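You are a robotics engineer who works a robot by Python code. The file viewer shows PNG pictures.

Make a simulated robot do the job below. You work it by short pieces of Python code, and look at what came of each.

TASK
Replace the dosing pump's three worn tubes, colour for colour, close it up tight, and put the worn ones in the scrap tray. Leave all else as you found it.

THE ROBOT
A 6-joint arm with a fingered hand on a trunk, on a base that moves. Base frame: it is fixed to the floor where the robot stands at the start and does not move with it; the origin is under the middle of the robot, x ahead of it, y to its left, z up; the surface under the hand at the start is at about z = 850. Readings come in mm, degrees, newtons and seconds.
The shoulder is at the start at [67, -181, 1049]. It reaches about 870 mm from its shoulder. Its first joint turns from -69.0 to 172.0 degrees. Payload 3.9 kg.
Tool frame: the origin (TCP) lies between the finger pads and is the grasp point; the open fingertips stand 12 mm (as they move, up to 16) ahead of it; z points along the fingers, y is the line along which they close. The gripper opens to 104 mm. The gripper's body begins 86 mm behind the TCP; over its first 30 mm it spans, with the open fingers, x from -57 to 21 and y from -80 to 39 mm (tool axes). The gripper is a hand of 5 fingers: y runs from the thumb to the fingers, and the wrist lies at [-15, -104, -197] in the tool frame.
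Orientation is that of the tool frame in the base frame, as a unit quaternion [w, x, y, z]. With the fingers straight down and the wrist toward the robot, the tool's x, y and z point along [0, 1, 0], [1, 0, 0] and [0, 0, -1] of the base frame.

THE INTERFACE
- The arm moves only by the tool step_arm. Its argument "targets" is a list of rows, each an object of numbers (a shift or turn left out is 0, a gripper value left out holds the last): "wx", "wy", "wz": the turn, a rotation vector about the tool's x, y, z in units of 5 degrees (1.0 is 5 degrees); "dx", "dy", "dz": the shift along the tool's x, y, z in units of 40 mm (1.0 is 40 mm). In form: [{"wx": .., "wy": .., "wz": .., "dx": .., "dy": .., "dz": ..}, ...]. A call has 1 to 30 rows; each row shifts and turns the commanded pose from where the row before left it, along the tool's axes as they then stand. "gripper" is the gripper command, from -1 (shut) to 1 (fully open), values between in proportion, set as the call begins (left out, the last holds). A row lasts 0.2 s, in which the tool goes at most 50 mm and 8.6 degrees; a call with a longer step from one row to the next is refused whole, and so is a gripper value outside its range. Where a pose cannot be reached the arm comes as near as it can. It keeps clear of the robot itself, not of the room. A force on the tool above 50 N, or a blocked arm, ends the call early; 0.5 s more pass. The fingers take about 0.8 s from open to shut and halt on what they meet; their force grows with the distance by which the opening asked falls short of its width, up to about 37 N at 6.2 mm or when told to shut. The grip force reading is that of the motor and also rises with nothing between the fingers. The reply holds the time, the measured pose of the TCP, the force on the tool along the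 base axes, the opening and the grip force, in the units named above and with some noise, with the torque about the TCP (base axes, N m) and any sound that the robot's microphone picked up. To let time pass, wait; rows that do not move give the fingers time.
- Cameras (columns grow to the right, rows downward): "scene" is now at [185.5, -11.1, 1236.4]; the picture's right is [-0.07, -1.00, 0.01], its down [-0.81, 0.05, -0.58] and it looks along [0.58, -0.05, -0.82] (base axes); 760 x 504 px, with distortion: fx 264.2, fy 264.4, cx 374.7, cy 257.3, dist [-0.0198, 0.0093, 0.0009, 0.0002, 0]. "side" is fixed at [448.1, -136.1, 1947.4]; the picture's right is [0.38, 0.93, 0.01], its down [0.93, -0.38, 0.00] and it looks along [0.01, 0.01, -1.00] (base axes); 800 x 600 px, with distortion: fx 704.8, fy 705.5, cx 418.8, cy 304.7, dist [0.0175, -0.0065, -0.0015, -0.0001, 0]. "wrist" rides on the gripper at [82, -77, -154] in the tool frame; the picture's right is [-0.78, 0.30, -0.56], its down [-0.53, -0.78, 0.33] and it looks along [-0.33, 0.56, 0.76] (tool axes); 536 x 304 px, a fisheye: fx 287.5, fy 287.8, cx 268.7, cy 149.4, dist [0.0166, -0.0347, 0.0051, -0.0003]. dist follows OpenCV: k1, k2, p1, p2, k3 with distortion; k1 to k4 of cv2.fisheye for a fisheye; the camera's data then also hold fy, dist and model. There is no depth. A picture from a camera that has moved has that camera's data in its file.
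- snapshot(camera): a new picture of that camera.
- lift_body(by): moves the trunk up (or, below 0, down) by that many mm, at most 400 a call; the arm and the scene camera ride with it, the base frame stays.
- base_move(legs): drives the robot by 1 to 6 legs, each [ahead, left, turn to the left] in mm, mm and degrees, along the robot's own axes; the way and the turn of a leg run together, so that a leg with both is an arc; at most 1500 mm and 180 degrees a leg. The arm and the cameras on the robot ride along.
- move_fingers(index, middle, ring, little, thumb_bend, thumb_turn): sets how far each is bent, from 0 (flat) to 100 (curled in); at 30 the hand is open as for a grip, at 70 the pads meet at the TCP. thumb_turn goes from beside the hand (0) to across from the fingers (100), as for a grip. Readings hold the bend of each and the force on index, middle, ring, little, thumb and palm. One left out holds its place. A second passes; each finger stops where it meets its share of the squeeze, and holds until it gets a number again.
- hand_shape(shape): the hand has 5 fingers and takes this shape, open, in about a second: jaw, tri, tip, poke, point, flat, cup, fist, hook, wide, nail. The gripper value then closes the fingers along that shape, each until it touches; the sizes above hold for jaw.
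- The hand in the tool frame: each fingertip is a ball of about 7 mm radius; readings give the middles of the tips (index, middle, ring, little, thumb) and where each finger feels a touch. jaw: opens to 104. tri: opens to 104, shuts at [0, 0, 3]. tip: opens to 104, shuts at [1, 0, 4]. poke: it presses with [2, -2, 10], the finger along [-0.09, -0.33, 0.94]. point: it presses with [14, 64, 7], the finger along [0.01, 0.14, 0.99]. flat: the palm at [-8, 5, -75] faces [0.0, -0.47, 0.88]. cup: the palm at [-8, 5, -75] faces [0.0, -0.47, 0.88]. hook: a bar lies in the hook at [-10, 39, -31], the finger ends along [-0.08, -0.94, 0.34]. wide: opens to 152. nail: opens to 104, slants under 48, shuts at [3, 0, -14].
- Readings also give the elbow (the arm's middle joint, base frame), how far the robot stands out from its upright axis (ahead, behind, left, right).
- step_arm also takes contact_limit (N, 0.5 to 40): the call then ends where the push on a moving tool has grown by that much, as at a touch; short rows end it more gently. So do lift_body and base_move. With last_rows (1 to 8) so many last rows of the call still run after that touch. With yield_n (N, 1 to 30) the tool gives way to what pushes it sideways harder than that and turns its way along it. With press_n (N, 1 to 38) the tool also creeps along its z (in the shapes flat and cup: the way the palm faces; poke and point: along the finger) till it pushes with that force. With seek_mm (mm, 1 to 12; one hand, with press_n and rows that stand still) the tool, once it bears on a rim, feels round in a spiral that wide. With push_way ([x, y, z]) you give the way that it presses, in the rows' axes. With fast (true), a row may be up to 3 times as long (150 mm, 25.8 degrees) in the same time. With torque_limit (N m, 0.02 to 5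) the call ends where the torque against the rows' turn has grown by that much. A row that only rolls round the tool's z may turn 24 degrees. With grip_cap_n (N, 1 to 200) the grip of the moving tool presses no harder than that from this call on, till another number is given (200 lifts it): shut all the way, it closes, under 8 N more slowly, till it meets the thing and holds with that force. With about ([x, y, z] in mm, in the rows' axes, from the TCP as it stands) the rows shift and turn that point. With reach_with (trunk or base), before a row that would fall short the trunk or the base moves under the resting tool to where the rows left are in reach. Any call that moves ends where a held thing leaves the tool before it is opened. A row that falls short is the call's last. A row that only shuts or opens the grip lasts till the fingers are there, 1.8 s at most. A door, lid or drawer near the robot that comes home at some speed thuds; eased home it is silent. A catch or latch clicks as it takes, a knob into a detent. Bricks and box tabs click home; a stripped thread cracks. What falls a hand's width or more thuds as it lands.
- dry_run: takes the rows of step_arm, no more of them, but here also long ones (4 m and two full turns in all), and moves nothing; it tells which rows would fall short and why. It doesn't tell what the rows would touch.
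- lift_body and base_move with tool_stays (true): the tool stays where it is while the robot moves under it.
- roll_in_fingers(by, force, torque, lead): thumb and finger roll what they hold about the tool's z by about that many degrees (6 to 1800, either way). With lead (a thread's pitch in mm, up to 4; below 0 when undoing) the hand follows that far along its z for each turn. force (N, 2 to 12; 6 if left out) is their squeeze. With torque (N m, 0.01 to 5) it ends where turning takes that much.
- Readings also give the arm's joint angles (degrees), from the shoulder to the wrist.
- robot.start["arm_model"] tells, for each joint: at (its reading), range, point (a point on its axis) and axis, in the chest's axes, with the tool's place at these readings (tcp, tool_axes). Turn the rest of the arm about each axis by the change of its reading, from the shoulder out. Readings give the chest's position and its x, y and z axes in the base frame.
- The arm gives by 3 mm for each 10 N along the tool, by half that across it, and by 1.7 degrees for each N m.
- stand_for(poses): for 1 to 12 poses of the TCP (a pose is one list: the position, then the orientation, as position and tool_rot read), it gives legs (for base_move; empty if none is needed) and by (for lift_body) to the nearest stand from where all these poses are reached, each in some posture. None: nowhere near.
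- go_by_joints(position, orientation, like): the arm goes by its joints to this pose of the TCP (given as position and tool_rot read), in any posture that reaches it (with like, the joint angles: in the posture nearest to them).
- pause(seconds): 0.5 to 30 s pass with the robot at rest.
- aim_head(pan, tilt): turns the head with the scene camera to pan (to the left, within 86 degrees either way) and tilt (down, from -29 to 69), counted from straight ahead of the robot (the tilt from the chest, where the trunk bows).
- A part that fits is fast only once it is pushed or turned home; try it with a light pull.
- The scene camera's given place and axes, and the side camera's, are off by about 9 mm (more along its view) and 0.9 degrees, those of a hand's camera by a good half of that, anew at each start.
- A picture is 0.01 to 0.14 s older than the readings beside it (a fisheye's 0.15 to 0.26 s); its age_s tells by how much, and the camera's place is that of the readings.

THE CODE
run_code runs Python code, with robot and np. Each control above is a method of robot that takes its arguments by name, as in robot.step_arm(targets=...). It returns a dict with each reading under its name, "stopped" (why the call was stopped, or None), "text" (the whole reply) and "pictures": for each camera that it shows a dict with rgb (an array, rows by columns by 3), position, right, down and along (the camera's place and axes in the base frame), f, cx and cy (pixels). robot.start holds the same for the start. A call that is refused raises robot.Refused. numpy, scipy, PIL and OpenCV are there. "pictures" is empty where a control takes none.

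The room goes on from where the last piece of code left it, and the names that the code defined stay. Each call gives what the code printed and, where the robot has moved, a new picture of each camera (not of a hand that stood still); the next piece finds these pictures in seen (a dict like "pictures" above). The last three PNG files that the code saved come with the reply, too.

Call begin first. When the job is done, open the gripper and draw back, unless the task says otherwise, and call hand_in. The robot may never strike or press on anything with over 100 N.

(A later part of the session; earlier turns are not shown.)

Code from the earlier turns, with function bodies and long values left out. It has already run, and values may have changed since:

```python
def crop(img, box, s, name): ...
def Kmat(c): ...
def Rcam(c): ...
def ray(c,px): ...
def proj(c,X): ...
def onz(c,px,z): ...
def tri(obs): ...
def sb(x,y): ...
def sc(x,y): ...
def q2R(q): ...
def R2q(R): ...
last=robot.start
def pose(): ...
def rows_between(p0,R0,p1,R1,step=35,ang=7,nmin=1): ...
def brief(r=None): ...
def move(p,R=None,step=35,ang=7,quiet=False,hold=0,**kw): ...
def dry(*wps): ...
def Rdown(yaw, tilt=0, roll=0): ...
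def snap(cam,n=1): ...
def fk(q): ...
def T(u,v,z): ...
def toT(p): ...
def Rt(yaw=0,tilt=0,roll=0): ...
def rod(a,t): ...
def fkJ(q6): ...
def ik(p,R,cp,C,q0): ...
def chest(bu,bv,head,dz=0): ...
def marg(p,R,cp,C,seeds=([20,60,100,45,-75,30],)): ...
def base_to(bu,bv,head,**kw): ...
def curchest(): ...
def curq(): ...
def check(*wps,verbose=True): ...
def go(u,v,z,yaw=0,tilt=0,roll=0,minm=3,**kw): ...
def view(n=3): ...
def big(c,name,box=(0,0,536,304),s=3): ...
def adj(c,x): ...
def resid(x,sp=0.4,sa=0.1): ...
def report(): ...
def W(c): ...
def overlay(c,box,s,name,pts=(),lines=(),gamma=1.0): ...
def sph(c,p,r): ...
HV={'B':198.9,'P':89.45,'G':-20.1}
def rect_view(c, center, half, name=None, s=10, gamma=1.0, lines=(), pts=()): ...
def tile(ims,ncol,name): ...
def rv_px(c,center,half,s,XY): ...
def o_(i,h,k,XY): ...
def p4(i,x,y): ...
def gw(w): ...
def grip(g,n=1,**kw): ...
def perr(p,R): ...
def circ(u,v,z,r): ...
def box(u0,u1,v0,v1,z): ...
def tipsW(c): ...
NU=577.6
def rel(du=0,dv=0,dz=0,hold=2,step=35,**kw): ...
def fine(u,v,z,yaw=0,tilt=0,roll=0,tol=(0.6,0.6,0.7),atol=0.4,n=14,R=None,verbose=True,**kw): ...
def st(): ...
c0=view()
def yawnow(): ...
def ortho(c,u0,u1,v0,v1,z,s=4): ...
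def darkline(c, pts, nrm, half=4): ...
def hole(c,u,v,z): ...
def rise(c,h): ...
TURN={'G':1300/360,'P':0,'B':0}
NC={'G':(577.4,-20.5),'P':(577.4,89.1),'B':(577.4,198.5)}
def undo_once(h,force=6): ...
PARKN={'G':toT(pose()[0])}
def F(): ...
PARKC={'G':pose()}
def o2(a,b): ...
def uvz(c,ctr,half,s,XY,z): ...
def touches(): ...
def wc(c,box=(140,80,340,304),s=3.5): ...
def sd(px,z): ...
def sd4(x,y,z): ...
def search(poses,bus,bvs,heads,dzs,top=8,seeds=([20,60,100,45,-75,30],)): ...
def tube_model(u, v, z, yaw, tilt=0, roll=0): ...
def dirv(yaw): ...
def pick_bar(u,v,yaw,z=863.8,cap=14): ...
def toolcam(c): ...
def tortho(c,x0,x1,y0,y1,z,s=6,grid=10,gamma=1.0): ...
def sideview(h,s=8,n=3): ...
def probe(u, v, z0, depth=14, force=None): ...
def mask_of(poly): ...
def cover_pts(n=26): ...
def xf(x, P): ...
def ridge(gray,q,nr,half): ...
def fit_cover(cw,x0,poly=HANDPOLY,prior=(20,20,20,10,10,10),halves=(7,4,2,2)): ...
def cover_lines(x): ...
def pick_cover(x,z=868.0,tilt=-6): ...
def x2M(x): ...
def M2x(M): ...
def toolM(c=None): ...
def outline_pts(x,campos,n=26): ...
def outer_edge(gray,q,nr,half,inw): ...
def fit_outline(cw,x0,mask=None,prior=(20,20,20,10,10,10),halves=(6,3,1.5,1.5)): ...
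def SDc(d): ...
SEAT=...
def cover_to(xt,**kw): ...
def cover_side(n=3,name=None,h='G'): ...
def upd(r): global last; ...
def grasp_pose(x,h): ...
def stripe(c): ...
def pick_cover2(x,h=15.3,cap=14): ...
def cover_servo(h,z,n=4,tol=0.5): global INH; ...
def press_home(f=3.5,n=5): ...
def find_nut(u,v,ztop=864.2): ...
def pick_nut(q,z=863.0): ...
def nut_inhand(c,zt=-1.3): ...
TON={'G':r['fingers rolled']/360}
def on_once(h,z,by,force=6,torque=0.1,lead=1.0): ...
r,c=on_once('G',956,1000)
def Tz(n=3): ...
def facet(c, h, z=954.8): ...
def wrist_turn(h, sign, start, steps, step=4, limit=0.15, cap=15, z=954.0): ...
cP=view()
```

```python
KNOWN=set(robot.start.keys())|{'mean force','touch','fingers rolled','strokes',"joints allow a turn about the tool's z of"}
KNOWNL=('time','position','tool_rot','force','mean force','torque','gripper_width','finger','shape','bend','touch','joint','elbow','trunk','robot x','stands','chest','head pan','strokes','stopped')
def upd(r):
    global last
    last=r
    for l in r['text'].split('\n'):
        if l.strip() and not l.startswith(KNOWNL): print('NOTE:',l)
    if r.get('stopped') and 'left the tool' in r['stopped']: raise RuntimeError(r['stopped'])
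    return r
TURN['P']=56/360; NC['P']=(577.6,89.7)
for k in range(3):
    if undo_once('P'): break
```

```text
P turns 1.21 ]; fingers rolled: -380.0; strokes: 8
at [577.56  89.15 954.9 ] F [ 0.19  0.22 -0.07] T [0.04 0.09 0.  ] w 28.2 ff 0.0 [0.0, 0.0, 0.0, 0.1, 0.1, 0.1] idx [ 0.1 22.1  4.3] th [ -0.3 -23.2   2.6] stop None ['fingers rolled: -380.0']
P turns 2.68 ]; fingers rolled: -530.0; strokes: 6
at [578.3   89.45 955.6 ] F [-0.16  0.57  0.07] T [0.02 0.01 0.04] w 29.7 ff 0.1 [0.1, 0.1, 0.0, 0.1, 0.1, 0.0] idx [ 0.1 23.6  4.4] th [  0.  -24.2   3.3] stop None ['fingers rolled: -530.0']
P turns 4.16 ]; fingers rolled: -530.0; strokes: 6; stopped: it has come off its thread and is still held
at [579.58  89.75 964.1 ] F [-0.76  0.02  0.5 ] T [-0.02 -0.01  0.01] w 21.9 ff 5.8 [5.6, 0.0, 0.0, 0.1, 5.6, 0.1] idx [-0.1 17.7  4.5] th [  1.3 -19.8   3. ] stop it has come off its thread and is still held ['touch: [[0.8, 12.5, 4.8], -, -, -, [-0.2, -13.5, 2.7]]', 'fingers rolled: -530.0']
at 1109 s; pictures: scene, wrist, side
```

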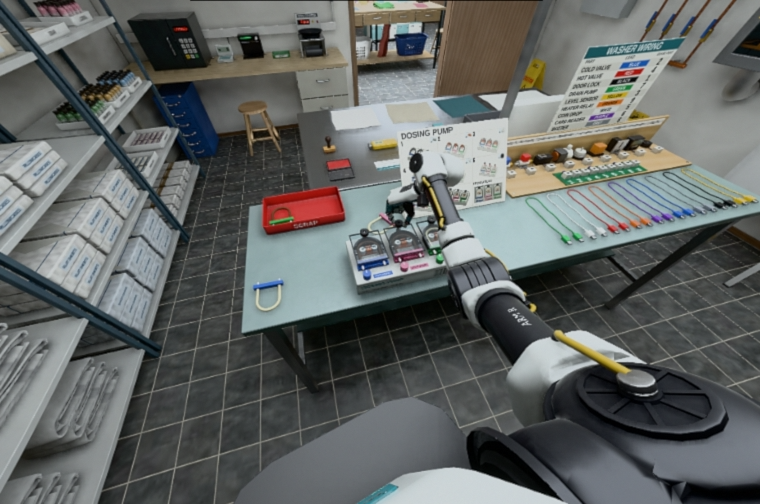

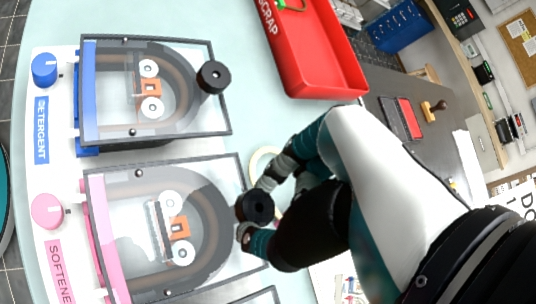

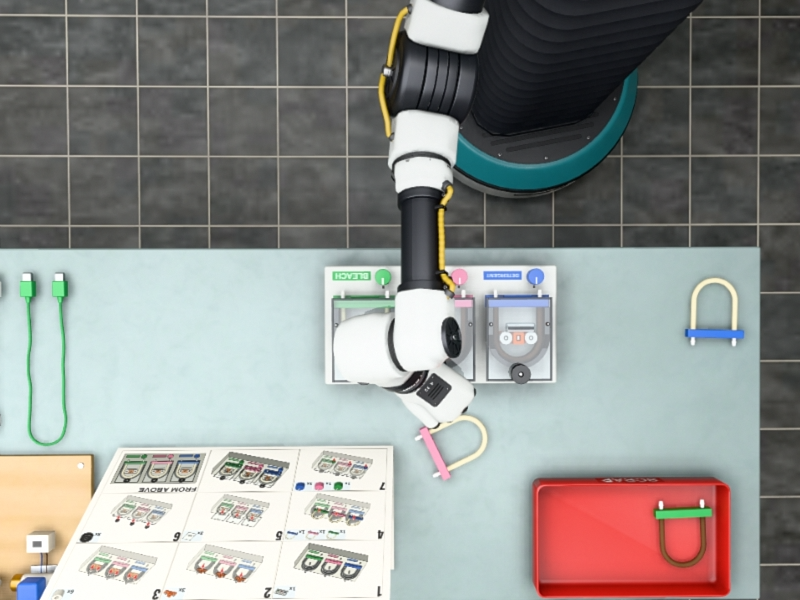

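```python
def park_nut(h):
    rel(0,0,6,step=2,contact_limit=4); st(); rel(0,0,22,step=6,contact_limit=4); st()
    go(560,HV[h]-40,992,0,quiet=True,step=25); go(505,-125,985,0,quiet=True,step=25); go(470,-130,915,0,quiet=True,step=20)
    fine(452,-132,876,tol=(1.5,1.5,1.5),n=3,step=20); st()
    r=rel(0,0,-18,step=1.5,contact_limit=2.5); st(); assert r['stopped']
    PARKN[h]=toT(pose()[0]); grip(gw(40),2); rel(0,0,30,step=10); go(505,-125,985,0,quiet=True)
park_nut('P')
upd(robot.hand_shape(shape='tri')); grip(gw(30)); go(512,50,995,quiet=True)
xp=SEAT['P'].copy(); xp[[3,4,5]]=0; xp[1]=89.6
pick_cover2(xp,h=15.3)
G0=view(); print(stripe(G0)); tile([wc(G0,(150,90,320,300),4)],1,'a.png')
```

```text
at [579.57  88.45 969.1 ] F [-0.26  0.05 -0.11] T [-0.01 -0.02  0.01] w 18.0 ff 19.7 [19.0, 0.1, 0.0, 0.0, 19.0, 0.0] idx [ 3.  16.5  3.8] th [  0.1 -19.4   3.7] stop None ['touch: [[2.8, 12.4, 4.6], -, -, -, [0.1, -14.2, 3.1]]']
at [578.47  89.3  990.6 ] F [ 0.14  0.08 -0.1 ] T [ 0.02 -0.02  0.01] w 17.8 ff 20.1 [18.7, 0.0, 0.1, 0.0, 18.8, 0.0] idx [ 3.  16.5  3.8] th [  2.1 -18.6   3.1] stop None ['touch: [[3.7, 11.9, 4.7], -, -, -, [3.0, -14.8, 3.1]]']
fine 2 at [ 452.24 -132.43  875.3 ] err [-0.24  0.43  0.7 ] [ 0.32  0.06 -0.08] F [ 0.18 -0.01 -0.2 ] None
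at [ 452.24 -132.43  875.3 ] F [ 0.18 -0.01 -0.2 ] T [0.01 0.01 0.01] w 18.0 ff 19.9 [20.1, 0.1, 0.1, 0.1, 20.0, 0.0] idx [ 0.  15.6  4.3] th [  0.9 -19.2   2. ] stop None ['touch: [[0.4, 12.0, 3.7], -, -, -, [1.4, -14.0, 3.1]]']
at [ 450.74 -133.25  864.3 ] F [ 0.04 -0.63  0.4 ] T [-0.03  0.02  0.04] w 17.8 ff 20.2 [19.8, 0.0, 0.0, 0.0, 19.8, 0.1] idx [ 0.  15.6  4.3] th [ -0.8 -19.7   2.4] stop stopped in row 10: the force on the tool changed by as much as was asked; the commanded pose now lies on the row's line, as far along as the tool got ['touch: [[0.1, 11.5, 4.3], -, -, -, [-1.2, -14.3, 2.8]]']
fine 7 at [514.34  90.79 953.  ] err [-1.24 -1.19 -0.2 ] [0.   0.   0.02] F [-0.07 -0.18 -0.32] None
at [514.34  90.79 953.  ] F [-0.07 -0.18 -0.32] T [-0.02  0.01  0.03] w 30.8 ff 0.1 [0.0, 0.1, 0.1, 0.0, 0.0, 0.0] idx [ 7.7 20.9  3.8] th [ -0.1 -22.8   3.1] stop None []
at [514.23  90.53 953.  ] F [-0.06 -0.04  0.17] T [ 0.01 -0.02 -0.03] w 10.0 ff 14.2 [6.9, 5.1, 0.1, 0.0, 12.2, 0.0] idx [ 9.  11.9  3.7] th [  0.  -12.5   2.1] stop None ['touch: [[9.2, 7.1, 4.2], [-7.5, 7.3, 2.8], -, -, [0.3, -6.5, 4.1]]']
['touch: [[9.2, 7.1, 4.2], [-7.5, 7.3, 2.8], -, -, [0.3, -6.5, 4.1]]'] [[9.0, 11.9, 3.7], [-8.2, 11.6, 3.5], [0.0, -12.5, 2.1]]
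0.25
at 1143 s; pictures: scene, wrist, side, a.png
```

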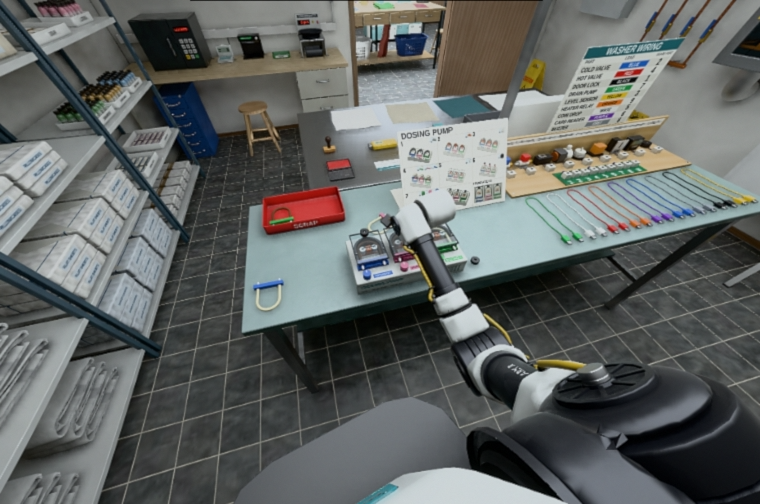

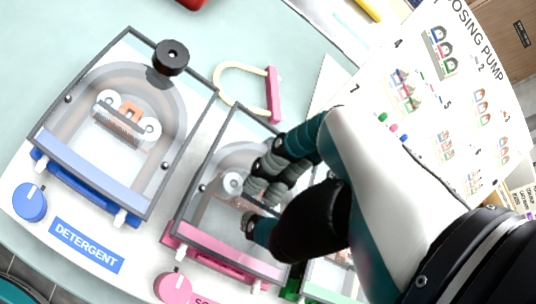

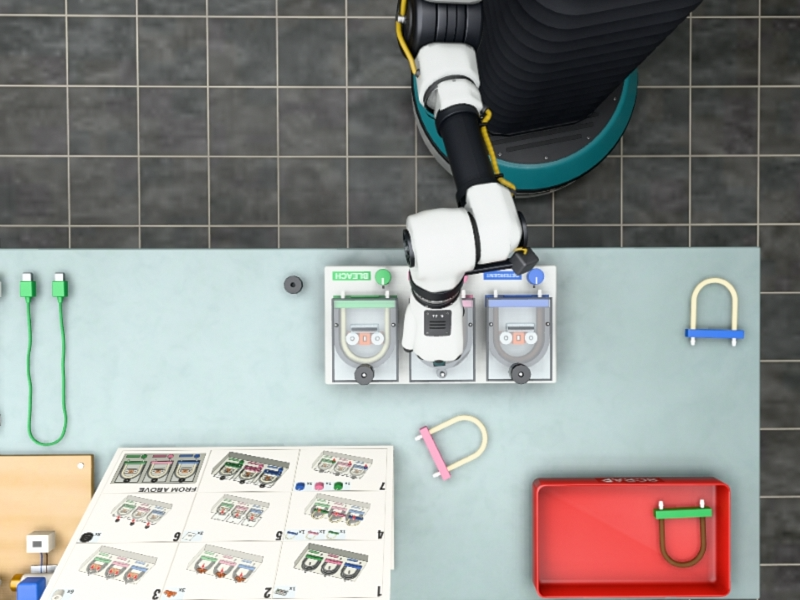

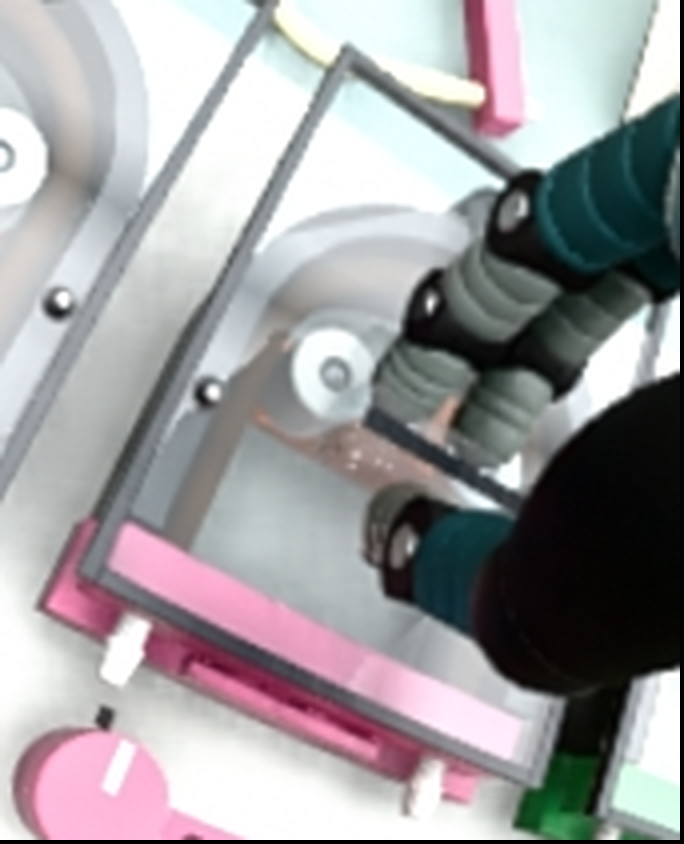

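```python
def lift_off(ds=(4,5,6,8)):
    for d in ds:
        r=rel(0,0,d,step=2,contact_limit=6); st()
        if r['stopped']: return False
    return True
ok=lift_off()
c=view(1); print(stripe(c)); upd(robot.pause(seconds=2)); c2=view(1); print(stripe(c2)); st()
tile([wc(x,(150,90,320,300),3) for x in (G0,c,c2)],3,'a.png')
```

```text
at [513.06  91.56 956.3 ] F [ 0.13  0.19 -0.36] T [-0.01  0.04  0.02] w 10.3 ff 14.0 [6.5, 5.9, 0.0, 0.1, 12.5, 0.0] idx [ 9.  11.9  3.7] th [  0.  -12.5   2.1] stop None ['touch: [[9.6, 6.7, 4.6], [-8.3, 6.7, 3.3], -, -, [0.7, -7.4, 3.1]]']
at [513.92  90.51 961.8 ] F [-0.05 -0.12 -0.93] T [-0.01  0.05 -0.03] w 10.3 ff 13.9 [6.4, 5.7, 0.0, 0.0, 13.0, 0.0] idx [ 9.  11.9  3.7] th [  0.  -12.5   2.1] stop None ['touch: [[8.6, 6.8, 4.1], [-8.0, 6.9, 3.1], -, -, [0.3, -7.4, 2.9]]']
at [514.17  88.56 968.9 ] F [-0.32  0.41 -0.56] T [ 0.02  0.02 -0.02] w 10.2 ff 14.4 [7.0, 5.2, 0.0, 0.1, 12.3, 0.0] idx [ 9.  11.9  3.7] th [  0.2 -12.1   3.1] stop None ['touch: [[8.8, 6.4, 3.4], [-9.1, 7.3, 2.4], -, -, [1.4, -6.8, 3.1]]']
at [513.31  89.08 975.  ] F [ 0.16 -0.18 -0.57] T [-0.   -0.04  0.02] w 10.2 ff 14.2 [7.0, 5.2, 0.0, 0.0, 12.3, 0.1] idx [ 9.  11.9  3.7] th [  0.2 -12.1   3.1] stop None ['touch: [[9.0, 7.7, 4.4], [-8.2, 6.7, 2.7], -, -, [0.7, -7.1, 3.7]]']
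0.45
0.45
at [513.35  88.98 975.  ] F [-0.53  0.17 -0.56] T [-0.01  0.03  0.02] w 10.2 ff 13.6 [7.0, 5.2, 0.0, 0.1, 12.2, 0.0] idx [ 9.  11.9  3.7] th [  0.2 -12.1   3.1] stop None ['touch: [[9.2, 6.4, 4.5], [-8.2, 7.0, 3.4], -, -, [0.7, -6.7, 3.3]]']
at 1151 s; pictures: scene, wrist, side, a.png
```

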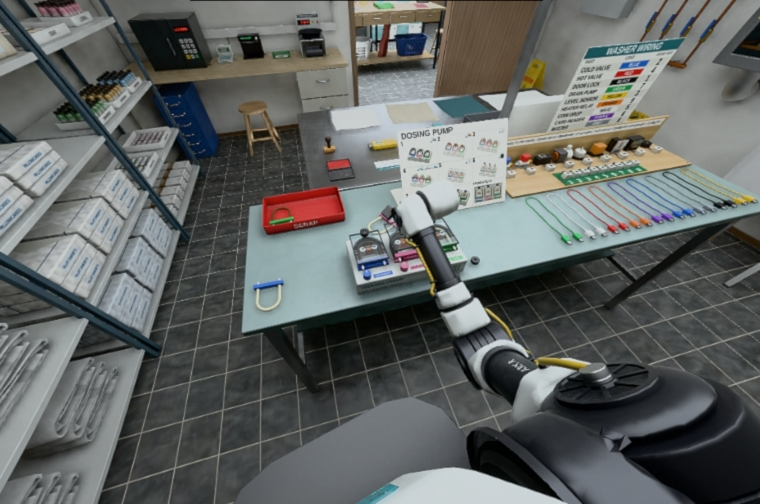

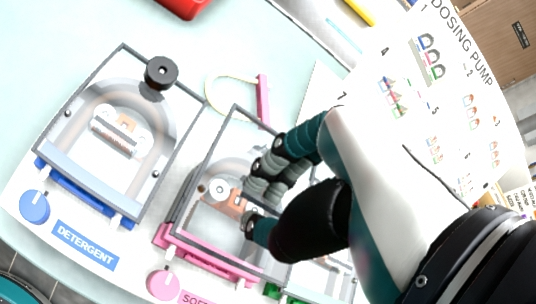

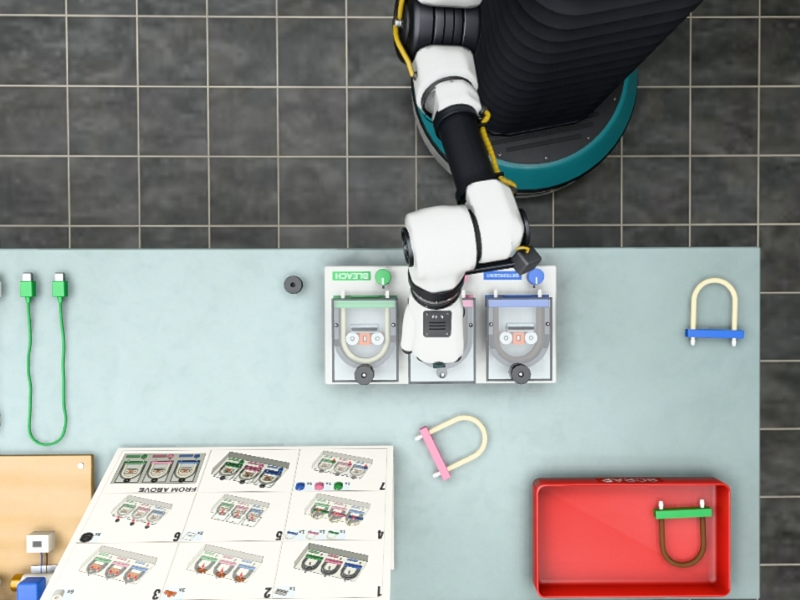

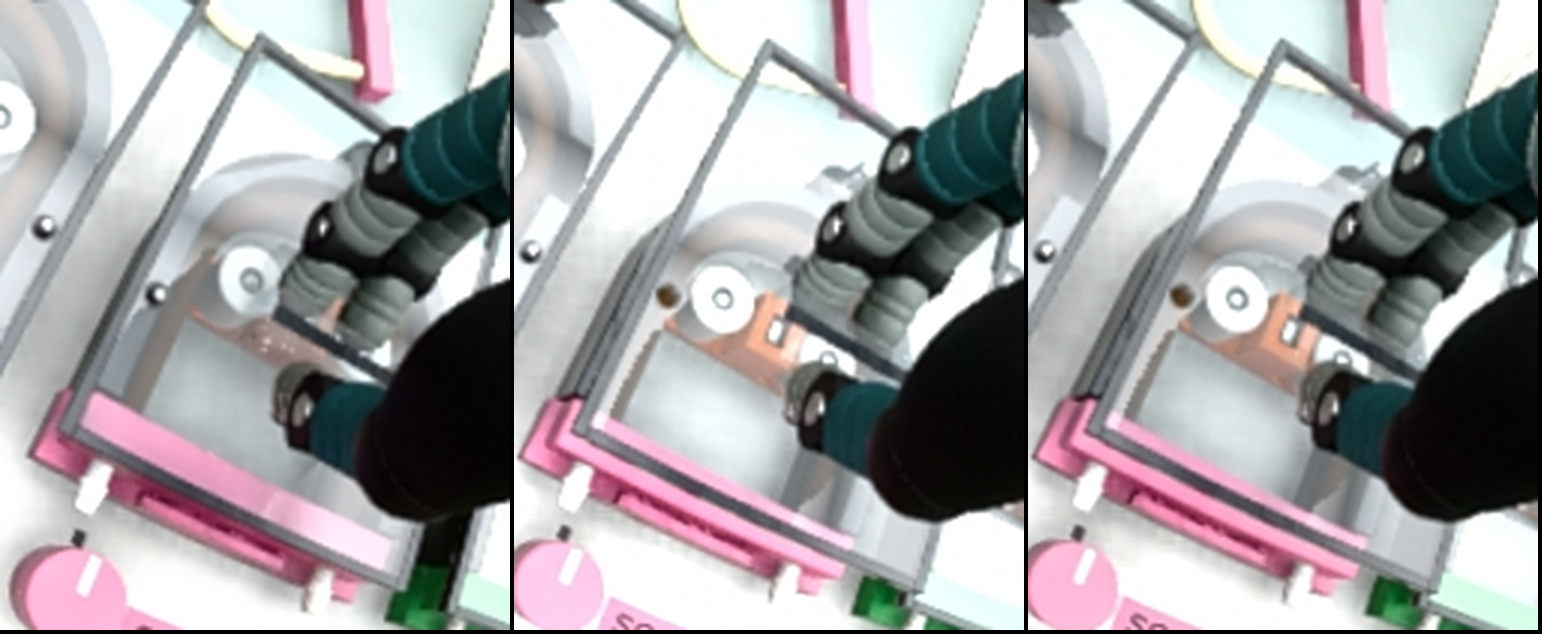

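```python
def park_cover(h):
    rel(0,0,11,step=6); go(535,-60,986,0,quiet=True,step=18); st(); go(548,-148,982,0,quiet=True,step=18); go(548,-148,884,0,quiet=True,step=15); st()
    r=rel(0,0,-22,step=2,contact_limit=3); st(); assert r['stopped']
    rel(0,0,-0.5); PARKC[h]=toT(pose()[0]); grip(gw(30),2); rel(0,0,40,step=10); go(535,-125,990,quiet=True)
def grip_worn(h,z=934.6):
    grip(gw(24)); v=HV[h]-0.2
    go(485,v,985,quiet=True); go(477.3,v,960,quiet=True)
    fine(477.3,v,948,tol=(0.8,0.8,1.5),n=6,verbose=False)
    fine(477.3,v,z,contact_limit=3,tol=(0.7,0.9,0.5),n=10); st()
    grip(-1,5,grip_cap_n=8); grip(-1,3,grip_cap_n=14); st(); touches(); return view()
park_cover('P')
go(530,HV['P']-100,990,quiet=True); OP=view()
TP0=grip_worn('P')
tile([rect_view(W(OP),T(520,HV['P'],930),(55,70),s=6,gamma=0.8),wc(TP0)],2,'a.png')
```

```text
at [531.28 -59.51 984.6 ] F [ 1.08  0.   -1.3 ] T [ 0.01 -0.01  0.01] w 10.6 ff 14.2 [7.9, 4.6, 0.1, 0.0, 12.6, 0.0] idx [ 8.3 12.   4. ] th [ -0.7 -12.3   2.8] stop None ['touch: [[8.3, 6.8, 4.7], [-9.1, 6.9, 2.9], -, -, [0.0, -7.1, 2.3]]']
at [ 545.83 -147.58  886.3 ] F [ 0.15  0.17 -0.5 ] T [0.02 0.02 0.  ] w 10.0 ff 13.7 [6.4, 5.3, 0.0, 0.1, 11.7, 0.0] idx [ 9.1 10.8  3.1] th [ -0.7 -12.3   2.8] stop None ['touch: [[9.6, 7.2, 2.9], [-9.1, 7.1, 4.2], -, -, [0.0, -7.0, 3.1]]']
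at [ 548.66 -145.78  867.2 ] F [-0.26 -0.43  0.2 ] T [-0.03  0.02 -0.01] w 10.5 ff 14.1 [6.6, 5.6, 0.1, 0.0, 12.2, 0.0] idx [ 9.1 10.8  3.1] th [ -0.7 -12.3   2.8] stop stopped in row 12: the force on the tool changed by as much as was asked; the commanded pose now lies on the row's line, as far along as the tool got ['touch: [[9.0, 6.7, 2.9], [-9.7, 6.0, 3.1], -, -, [0.3, -6.6, 3.2]]']
fine 2 at [477.09  90.08 934.4 ] err [ 0.21 -0.83  0.2 ] [0.   0.   0.02] F [ 0.34 -0.27 -0.25] None
at [477.09  90.08 934.4 ] F [ 0.34 -0.27 -0.25] T [ 0.02 -0.03  0.01] w 24.3 ff 0.0 [0.0, 0.0, 0.0, 0.1, 0.0, 0.0] idx [ 9.6 19.1  3.9] th [  0.1 -18.9   2.1] stop None []
at [476.1   88.28 934.2 ] F [ 0.62 -0.29  2.33] T [ 0.01  0.01 -0.01] w 10.5 ff 14.1 [6.3, 5.7, 0.0, 0.0, 11.8, 0.0] idx [10.4 10.4  2.7] th [  0.5 -12.1   1.7] stop None ['touch: [[9.0, 6.5, 3.7], [-9.2, 6.0, 3.9], -, -, [-0.5, -7.4, 4.3]]']
['touch: [[9.0, 6.5, 3.7], [-9.2, 6.0, 3.9], -, -, [-0.5, -7.4, 4.3]]'] [[10.4, 10.4, 2.7], [-8.7, 10.0, 1.9], [0.5, -12.1, 1.7]]
at 1178 s; pictures: scene, wrist, side, a.png
```

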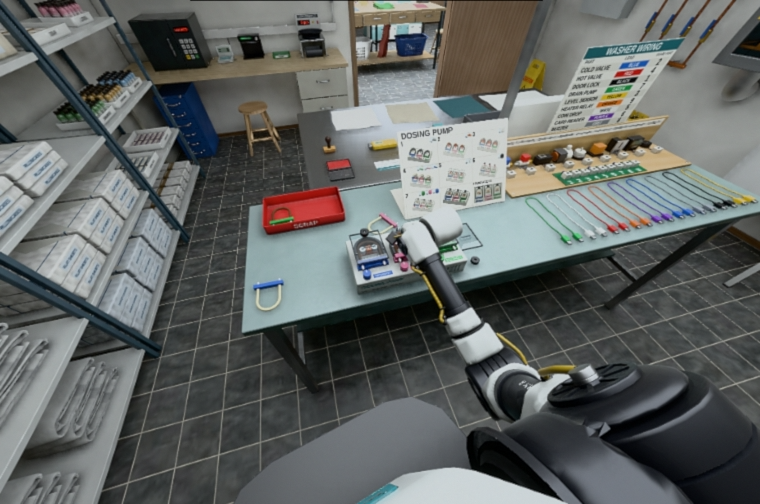

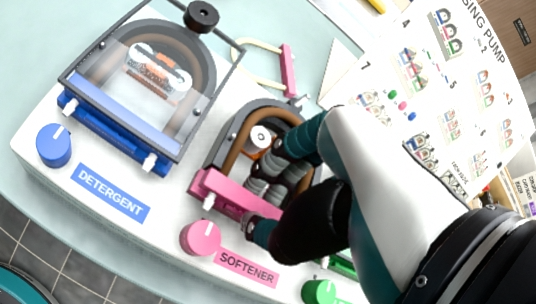

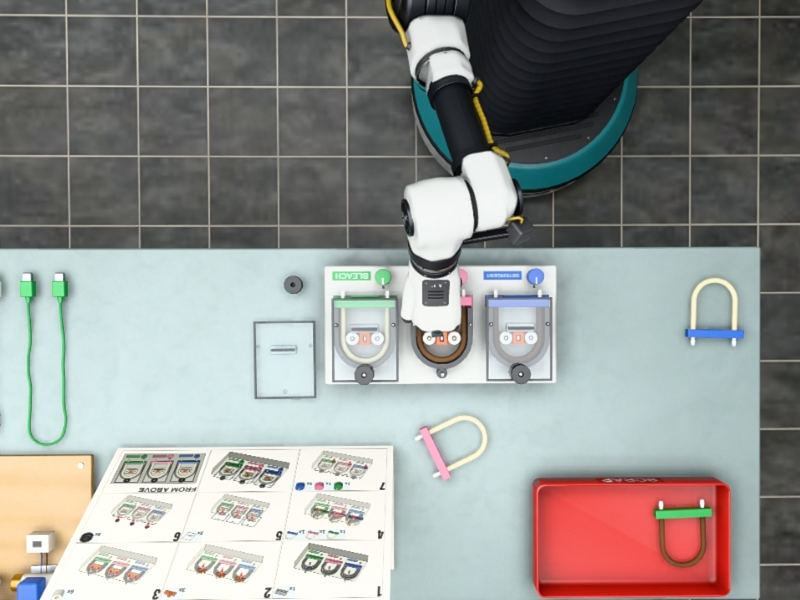

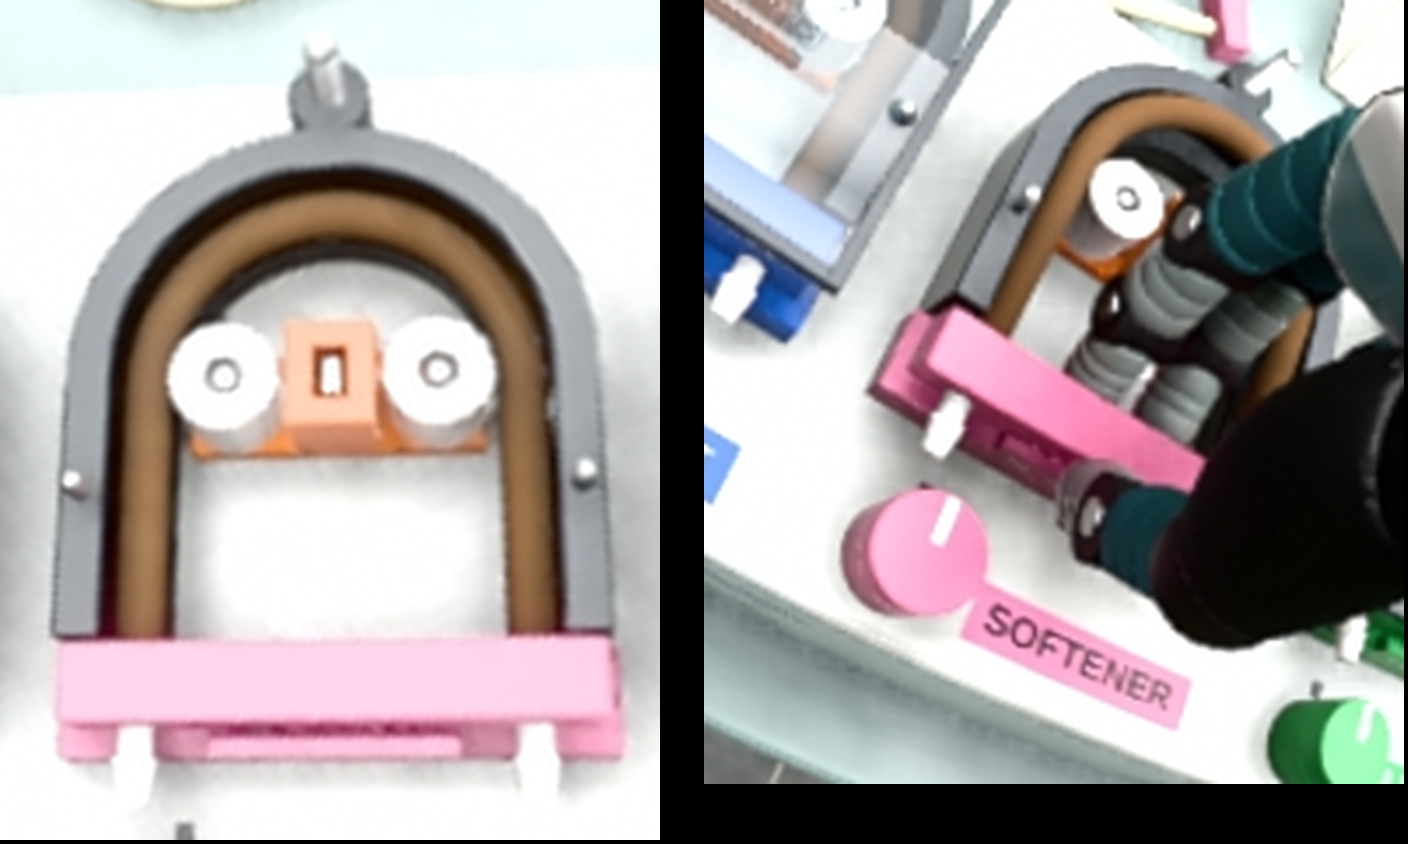

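```python
ok=lift_off((3,5,8,8))
c=view(1); upd(robot.pause(seconds=2)); c2=view(1); st()
tile([tortho(x,-30,60,-30,100,0.4,s=5) for x in (TP0,c,c2)],3,'a.png')
```

```text
at [477.19  90.12 936.3 ] F [ 0.95 -0.24 -0.4 ] T [ 0.03 -0.03 -0.02] w 10.3 ff 14.1 [5.7, 5.5, 0.1, 0.1, 10.8, 0.0] idx [10.4 10.4  2.7] th [  0.5 -12.1   1.7] stop None ['touch: [[8.5, 5.8, 3.5], [-9.5, 5.3, 4.4], -, -, [0.2, -6.9, 2.7]]']
at [475.69  89.3  941.2 ] F [ 0.02 -0.32 -0.18] T [ 0.04 -0.01  0.03] w 10.3 ff 14.1 [5.6, 5.4, 0.0, 0.1, 11.0, 0.0] idx [10.4 10.4  2.7] th [  0.5 -12.1   1.7] stop None ['touch: [[8.7, 4.9, 4.5], [-8.2, 5.2, 3.5], -, -, [-0.3, -7.5, 1.6]]']
at [477.6   89.64 951.3 ] F [ 0.01  0.32 -0.16] T [ 0.03 -0.04  0.01] w 10.3 ff 14.0 [5.6, 5.4, 0.1, 0.0, 10.9, 0.0] idx [10.4 10.4  2.7] th [  0.5 -12.1   1.7] stop None ['touch: [[8.9, 5.0, 3.3], [-9.3, 5.4, 4.6], -, -, [1.5, -7.3, 2.1]]']
at [477.04  88.88 958.2 ] F [-0.13 -0.14 -0.09] T [ 0.02 -0.    0.01] w 10.3 ff 14.5 [5.6, 5.3, 0.1, 0.0, 10.9, 0.1] idx [10.4 10.4  2.7] th [  0.5 -12.1   1.7] stop None ['touch: [[9.4, 4.1, 3.5], [-9.4, 4.3, 3.9], -, -, [0.1, -7.3, 2.2]]']
at [477.01  88.97 958.  ] F [-0.03  0.18 -0.18] T [ 0.02 -0.01  0.  ] w 9.1 ff 14.3 [5.7, 5.1, 0.0, 0.1, 10.9, 0.0] idx [9.6 9.4 2.7] th [  1.2 -12.2   2.8] stop None ['touch: [[9.0, 5.4, 4.5], [-7.3, 4.9, 4.4], -, -, [0.7, -8.0, 1.0]]']
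at 1186 s; pictures: scene, wrist, side, a.png
```

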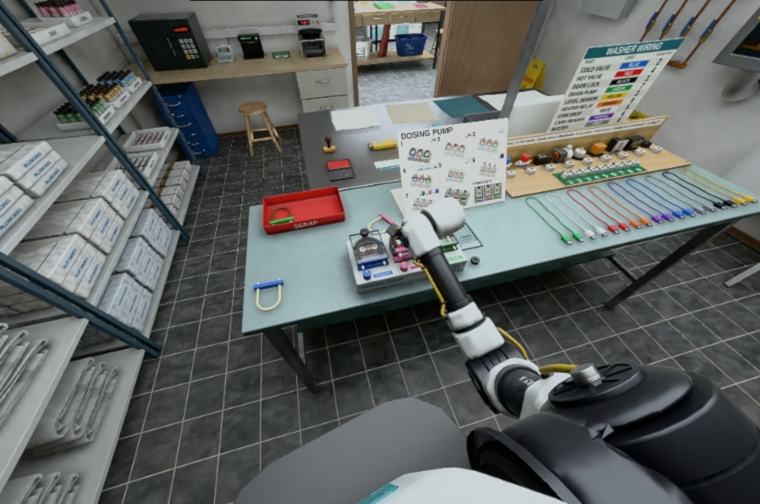

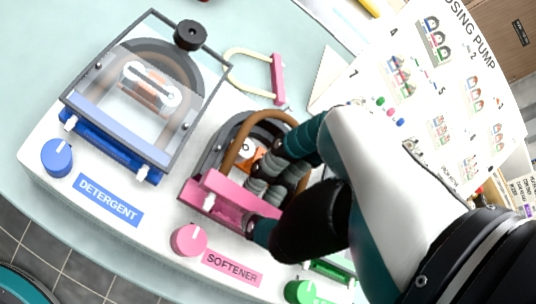

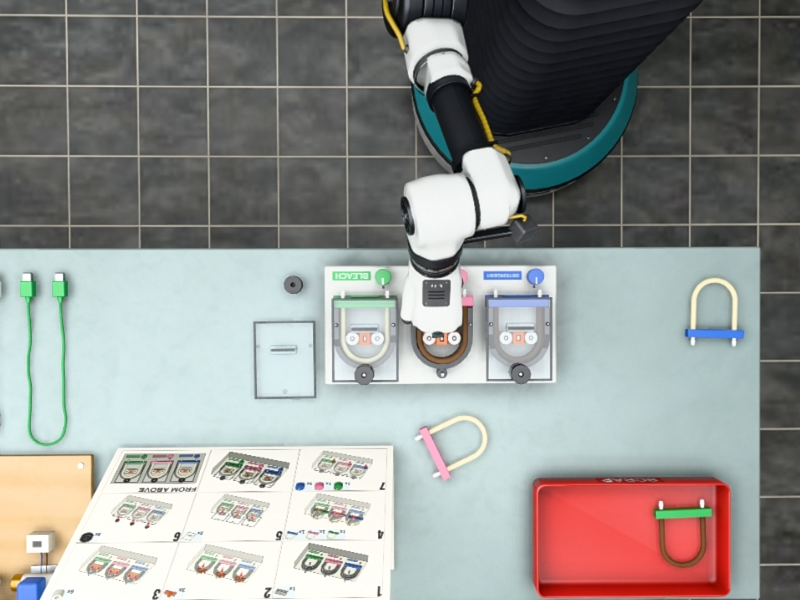

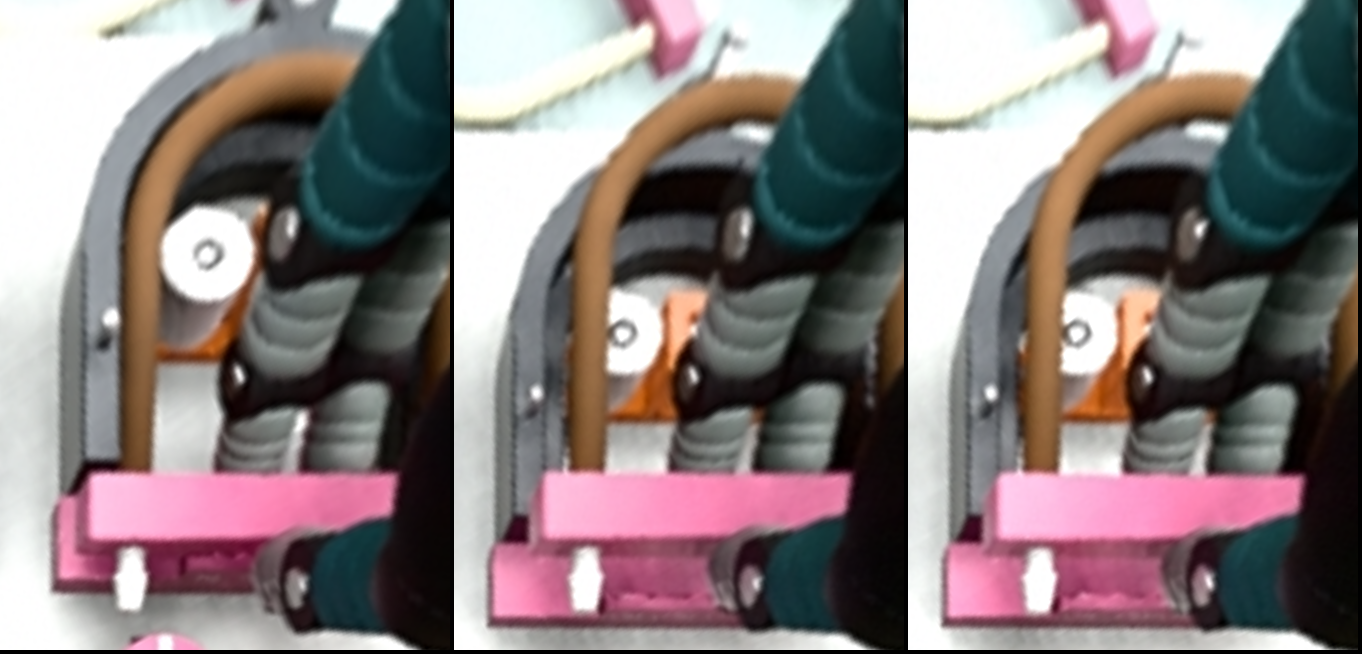

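```python
def to_tray(v):
    go(490,min(toT(pose()[0])[1],120),995,0,quiet=True,step=15); go(490,10,1000,0,quiet=True,step=20); st()
    base_to(70,520,30); st()
    go(803,v,950,0,quiet=True,step=22); go(803,v,905,0,quiet=True,step=20); st()
    r=rel(0,0,-22,step=4,contact_limit=3)
    if not r['stopped']: r=rel(0,0,-22,step=2,contact_limit=2.5)
    st(); grip(gw(26),2); rel(0,0,40,step=8,contact_limit=4); go(760,v,1000,0,quiet=True); st()
to_tray(372)
```

```text
at [ 490.74   10.39 1000.1 ] F [ 0.04  0.45 -0.2 ] T [0.01 0.01 0.02] w 9.1 ff 14.2 [5.7, 5.2, 0.0, 0.0, 10.9, 0.0] idx [9.6 9.4 2.7] th [  1.2 -12.2   2.8] stop None ['touch: [[9.4, 5.3, 3.9], [-7.3, 5.4, 3.6], -, -, [1.3, -7.5, 2.0]]']
base [ 66.16 520.16] 30.0 None
at [709.56 402.3  999.7 ] F [ 0.45 -0.04  0.3 ] T [-0.01 -0.    0.02] w 10.0 ff 14.1 [6.0, 5.8, 0.0, 0.0, 11.8, 0.1] idx [9.6 9.4 2.7] th [  0.5 -11.3   1.3] stop None ['touch: [[8.5, 5.0, 4.2], [-9.3, 4.6, 3.8], -, -, [1.1, -8.4, 1.6]]']
at [803.97 370.99 905.  ] F [ 0.17 -0.15  0.3 ] T [-0.02 -0.01  0.  ] w 9.9 ff 13.5 [5.7, 6.1, 0.1, 0.1, 11.7, 0.0] idx [9.6 9.4 2.7] th [  0.5 -11.3   1.3] stop None ['touch: [[8.5, 4.5, 4.3], [-8.2, 4.6, 3.5], -, -, [0.6, -8.0, 2.0]]']
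at [804.16 369.98 866.6 ] F [-0.37 -0.15  0.5 ] T [-0.01  0.06  0.  ] w 10.0 ff 14.2 [6.0, 6.0, 0.1, 0.0, 11.7, 0.0] idx [9.6 9.4 2.7] th [  0.5 -11.3   1.3] stop stopped in row 11: the force on the tool changed by as much as was asked; the commanded pose now lies on the row's line, as far along as the tool got ['touch: [[8.3, 5.3, 4.1], [-8.1, 5.4, 3.1], -, -, [0.9, -6.8, 2.0]]']
at [757.66 373.74 999.  ] F [-0.09 -0.04 -0.3 ] T [ 0.03 -0.01 -0.03] w 25.6 ff 0.1 [0.0, 0.0, 0.1, 0.0, 0.0, 0.0] idx [ 8.9 20.   4. ] th [  0.5 -20.8   2.8] stop None []
at 1203 s; pictures: scene, wrist, side
```

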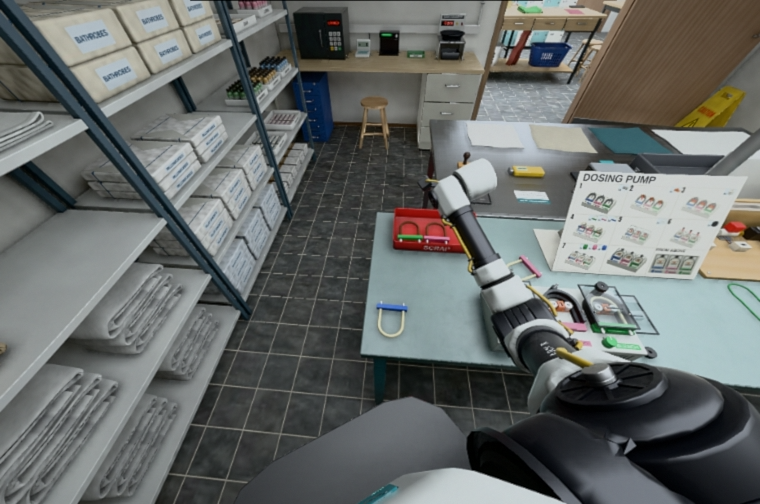

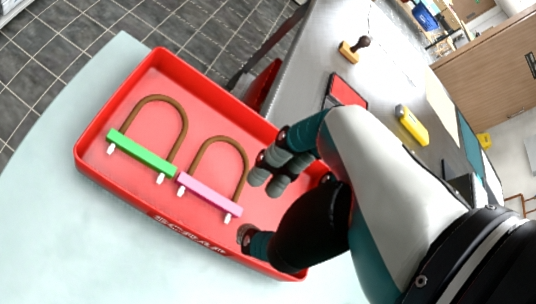

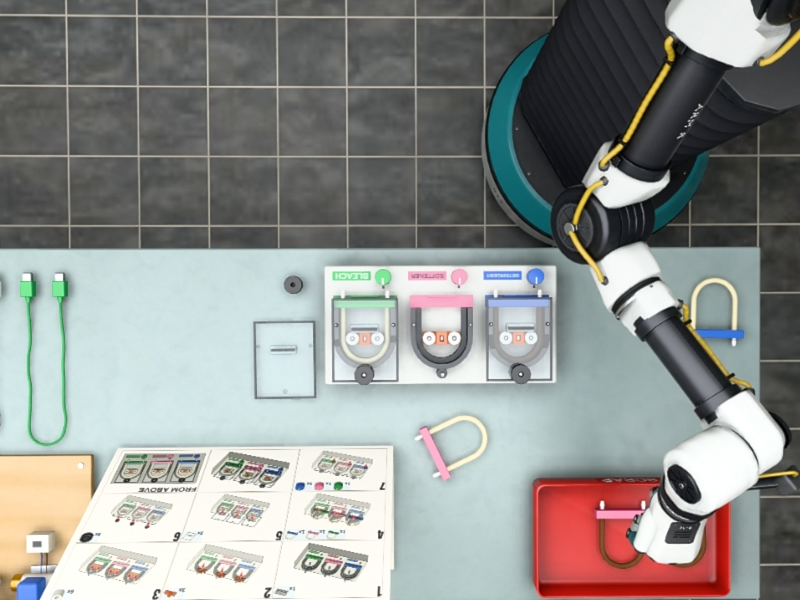

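```python
res=search([(T(708,82,z),Rt(-65)) for z in (864,990)],(30,90),(350,450,550,650),(-45,-30,-15,0,15),(65,),top=5)
print('place');res=search([(T(580,380,z),Rt(-95)) for z in (864,950)],(-60,0,80),(550,650,750,850),(-45,-30,-15,0),(65,),top=5)
print('pick 85');res=search([(T(580,380,z),Rt(85)) for z in (864,950)],(-70,0,80),(200,340,450,550),(0,10,30,45,60),(65,),top=5)
print('blue 180');res=search([(T(527,511,z),Rt(178.4)) for z in (864,950)],(0,90),(100,250,400,550),(45,60,75,90,110),(65,),top=5,seeds=([20,40,60,80,-75,-100],[40,30,50,90,-90,-150]))
```

```text
(27.9, 90, 550, 15, 65, array([ 31.27,  30.11,  47.62,  -8.55, -66.03,  69.84]), array([ 355.5 ,  260.47, 1093.72]))
(27.4, 90, 450, 0, 65, array([ 45.83,   4.45,  34.5 , -32.41, -64.19,  72.89]), array([ 355.41,  241.99, 1112.03]))
(25.2, 30, 350, 15, 65, array([ 46.64,   9.68,  31.74, -30.52, -69.01,  82.7 ]), array([ 348.29,  188.94, 1118.35]))
(22.5, 30, 450, 15, 65, array([ 48.64,  18.66,  24.74, -24.38, -60.76,  77.28]), array([ 359.09,  239.88, 1136.07]))
(19.6, 90, 450, 15, 65, array([ 28.81,  20.76,  58.4 , -16.95, -75.78,  74.53]), array([ 343.46,  207.6 , 1065.95]))
place
(22.1, 80, 850, -15, 65, array([ 47.94,  -0.67,  30.47, -38.39, -74.04,  90.33]), array([ 298.36,  606.76, 1120.73]))
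(20.6, 0, 750, 0, 65, array([ 50.42,   3.02,  25.71, -35.5 , -79.2 , 100.84]), array([ 282.17,  550.33, 1132.56]))
(16.0, 0, 650, 0, 65, array([ 48.36,  -6.3 ,  29.54, -40.58, -85.66, 106.28]), array([ 273.95,  504.05, 1123.88]))
(15.8, 80, 850, 0, 65, array([ 31.98,  14.61,  55.92, -24.29, -86.09,  88.94]), array([ 281.8 ,  584.08, 1066.34]))
(11.1, 80, 750, -15, 65, array([ 40.28, -10.39,  43.24, -45.24, -82.72,  92.43]), array([ 280.84,  569.19, 1091.77]))
pick 85
(40.5, -70, 200, 60, 65, array([ 16.51,  41.03,  73.67,  62.71, -63.25, -40.73]), array([ 329.48,   92.82, 1093.92]))
(38.9, 0, 340, 45, 65, array([  5.09,  40.01,  93.08,  64.09, -67.3 , -41.61]), array([ 321.22,  102.43, 1076.05]))
(37.0, -70, 340, 45, 65, array([ 20.99,  37.2 ,  71.96,  64.43, -72.11, -54.28]), array([ 292.02,  161.19, 1088.8 ]))
(36.8, 0, 200, 60, 65, array([  3.  ,  41.37,  92.96,  57.46, -60.14, -26.78]), array([ 372.21,   42.62, 1079.64]))
(32.1, -70, 200, 45, 65, array([ 38.92,  19.34,  55.19,  44.98, -71.46, -54.77]), array([ 296.91,  154.05, 1097.49]))
blue 180
(8.8, 90, 100, 90, 65, array([  26.5 ,   38.72,   62.55,   71.07, -101.57, -100.42]), array([ 479.32,  249.56, 1106.05]))
(6.3, 90, 250, 75, 65, array([  13.18,   36.04,   87.23,   73.3 , -106.74,  -96.21]), array([ 479.31,  246.03, 1071.19]))
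(1.6, 90, 400, 60, 65, array([   5.71,   34.68,   99.41,   72.82, -113.38, -101.19]), array([ 442.7 ,  269.45, 1057.86]))
(-0.3, 0, 100, 110, 65, array([   3.15,   65.4 ,   40.84,  105.28,  -90.36, -119.48]), array([ 437.7 ,  309.13, 1190.58]))
(-1.0, 90, 250, 90, 65, array([-20.24,  69.76,  95.62, 107.38, -70.32, -96.6 ]), array([ 582.34,  248.26, 1209.9 ]))
at 1203 s; pictures: none, as the robot has not moved
```

```python
base_to(85,530,12); st()
go(700,170,1000,-50,quiet=True,step=25)
go(690,110,930,-64.8,quiet=True,step=20); V1=view()
f,l=dirv(-64.8); q=np.array([708.2,81.6])-l*35; go(*q,915,-64.8,quiet=True,step=15); V2=view(); st()
tile([ortho(W(c),650,780,30,180,863.5,s=5) for c in (V1,V2)],2,'a.png')
```

```text
base [ 88.8  528.99] 12.0 None
at [ 698.07  175.8  1000.7 ] F [ 0.17 -0.15  0.4 ] T [-0.01 -0.01  0.02] w 25.7 ff 0.0 [0.0, 0.1, 0.0, 0.0, 0.0, 0.0] idx [ 8.9 20.   4. ] th [  0.5 -20.8   2.8] stop None []
at [677.43  65.65 917.9 ] F [-0.11 -0.09  0.23] T [ 0.   -0.01 -0.01] w 25.7 ff 0.1 [0.0, 0.1, 0.0, 0.1, 0.1, 0.0] idx [ 8.9 20.   4. ] th [  0.5 -20.8   2.8] stop None []
at 1211 s; pictures: scene, wrist, side, a.png
```

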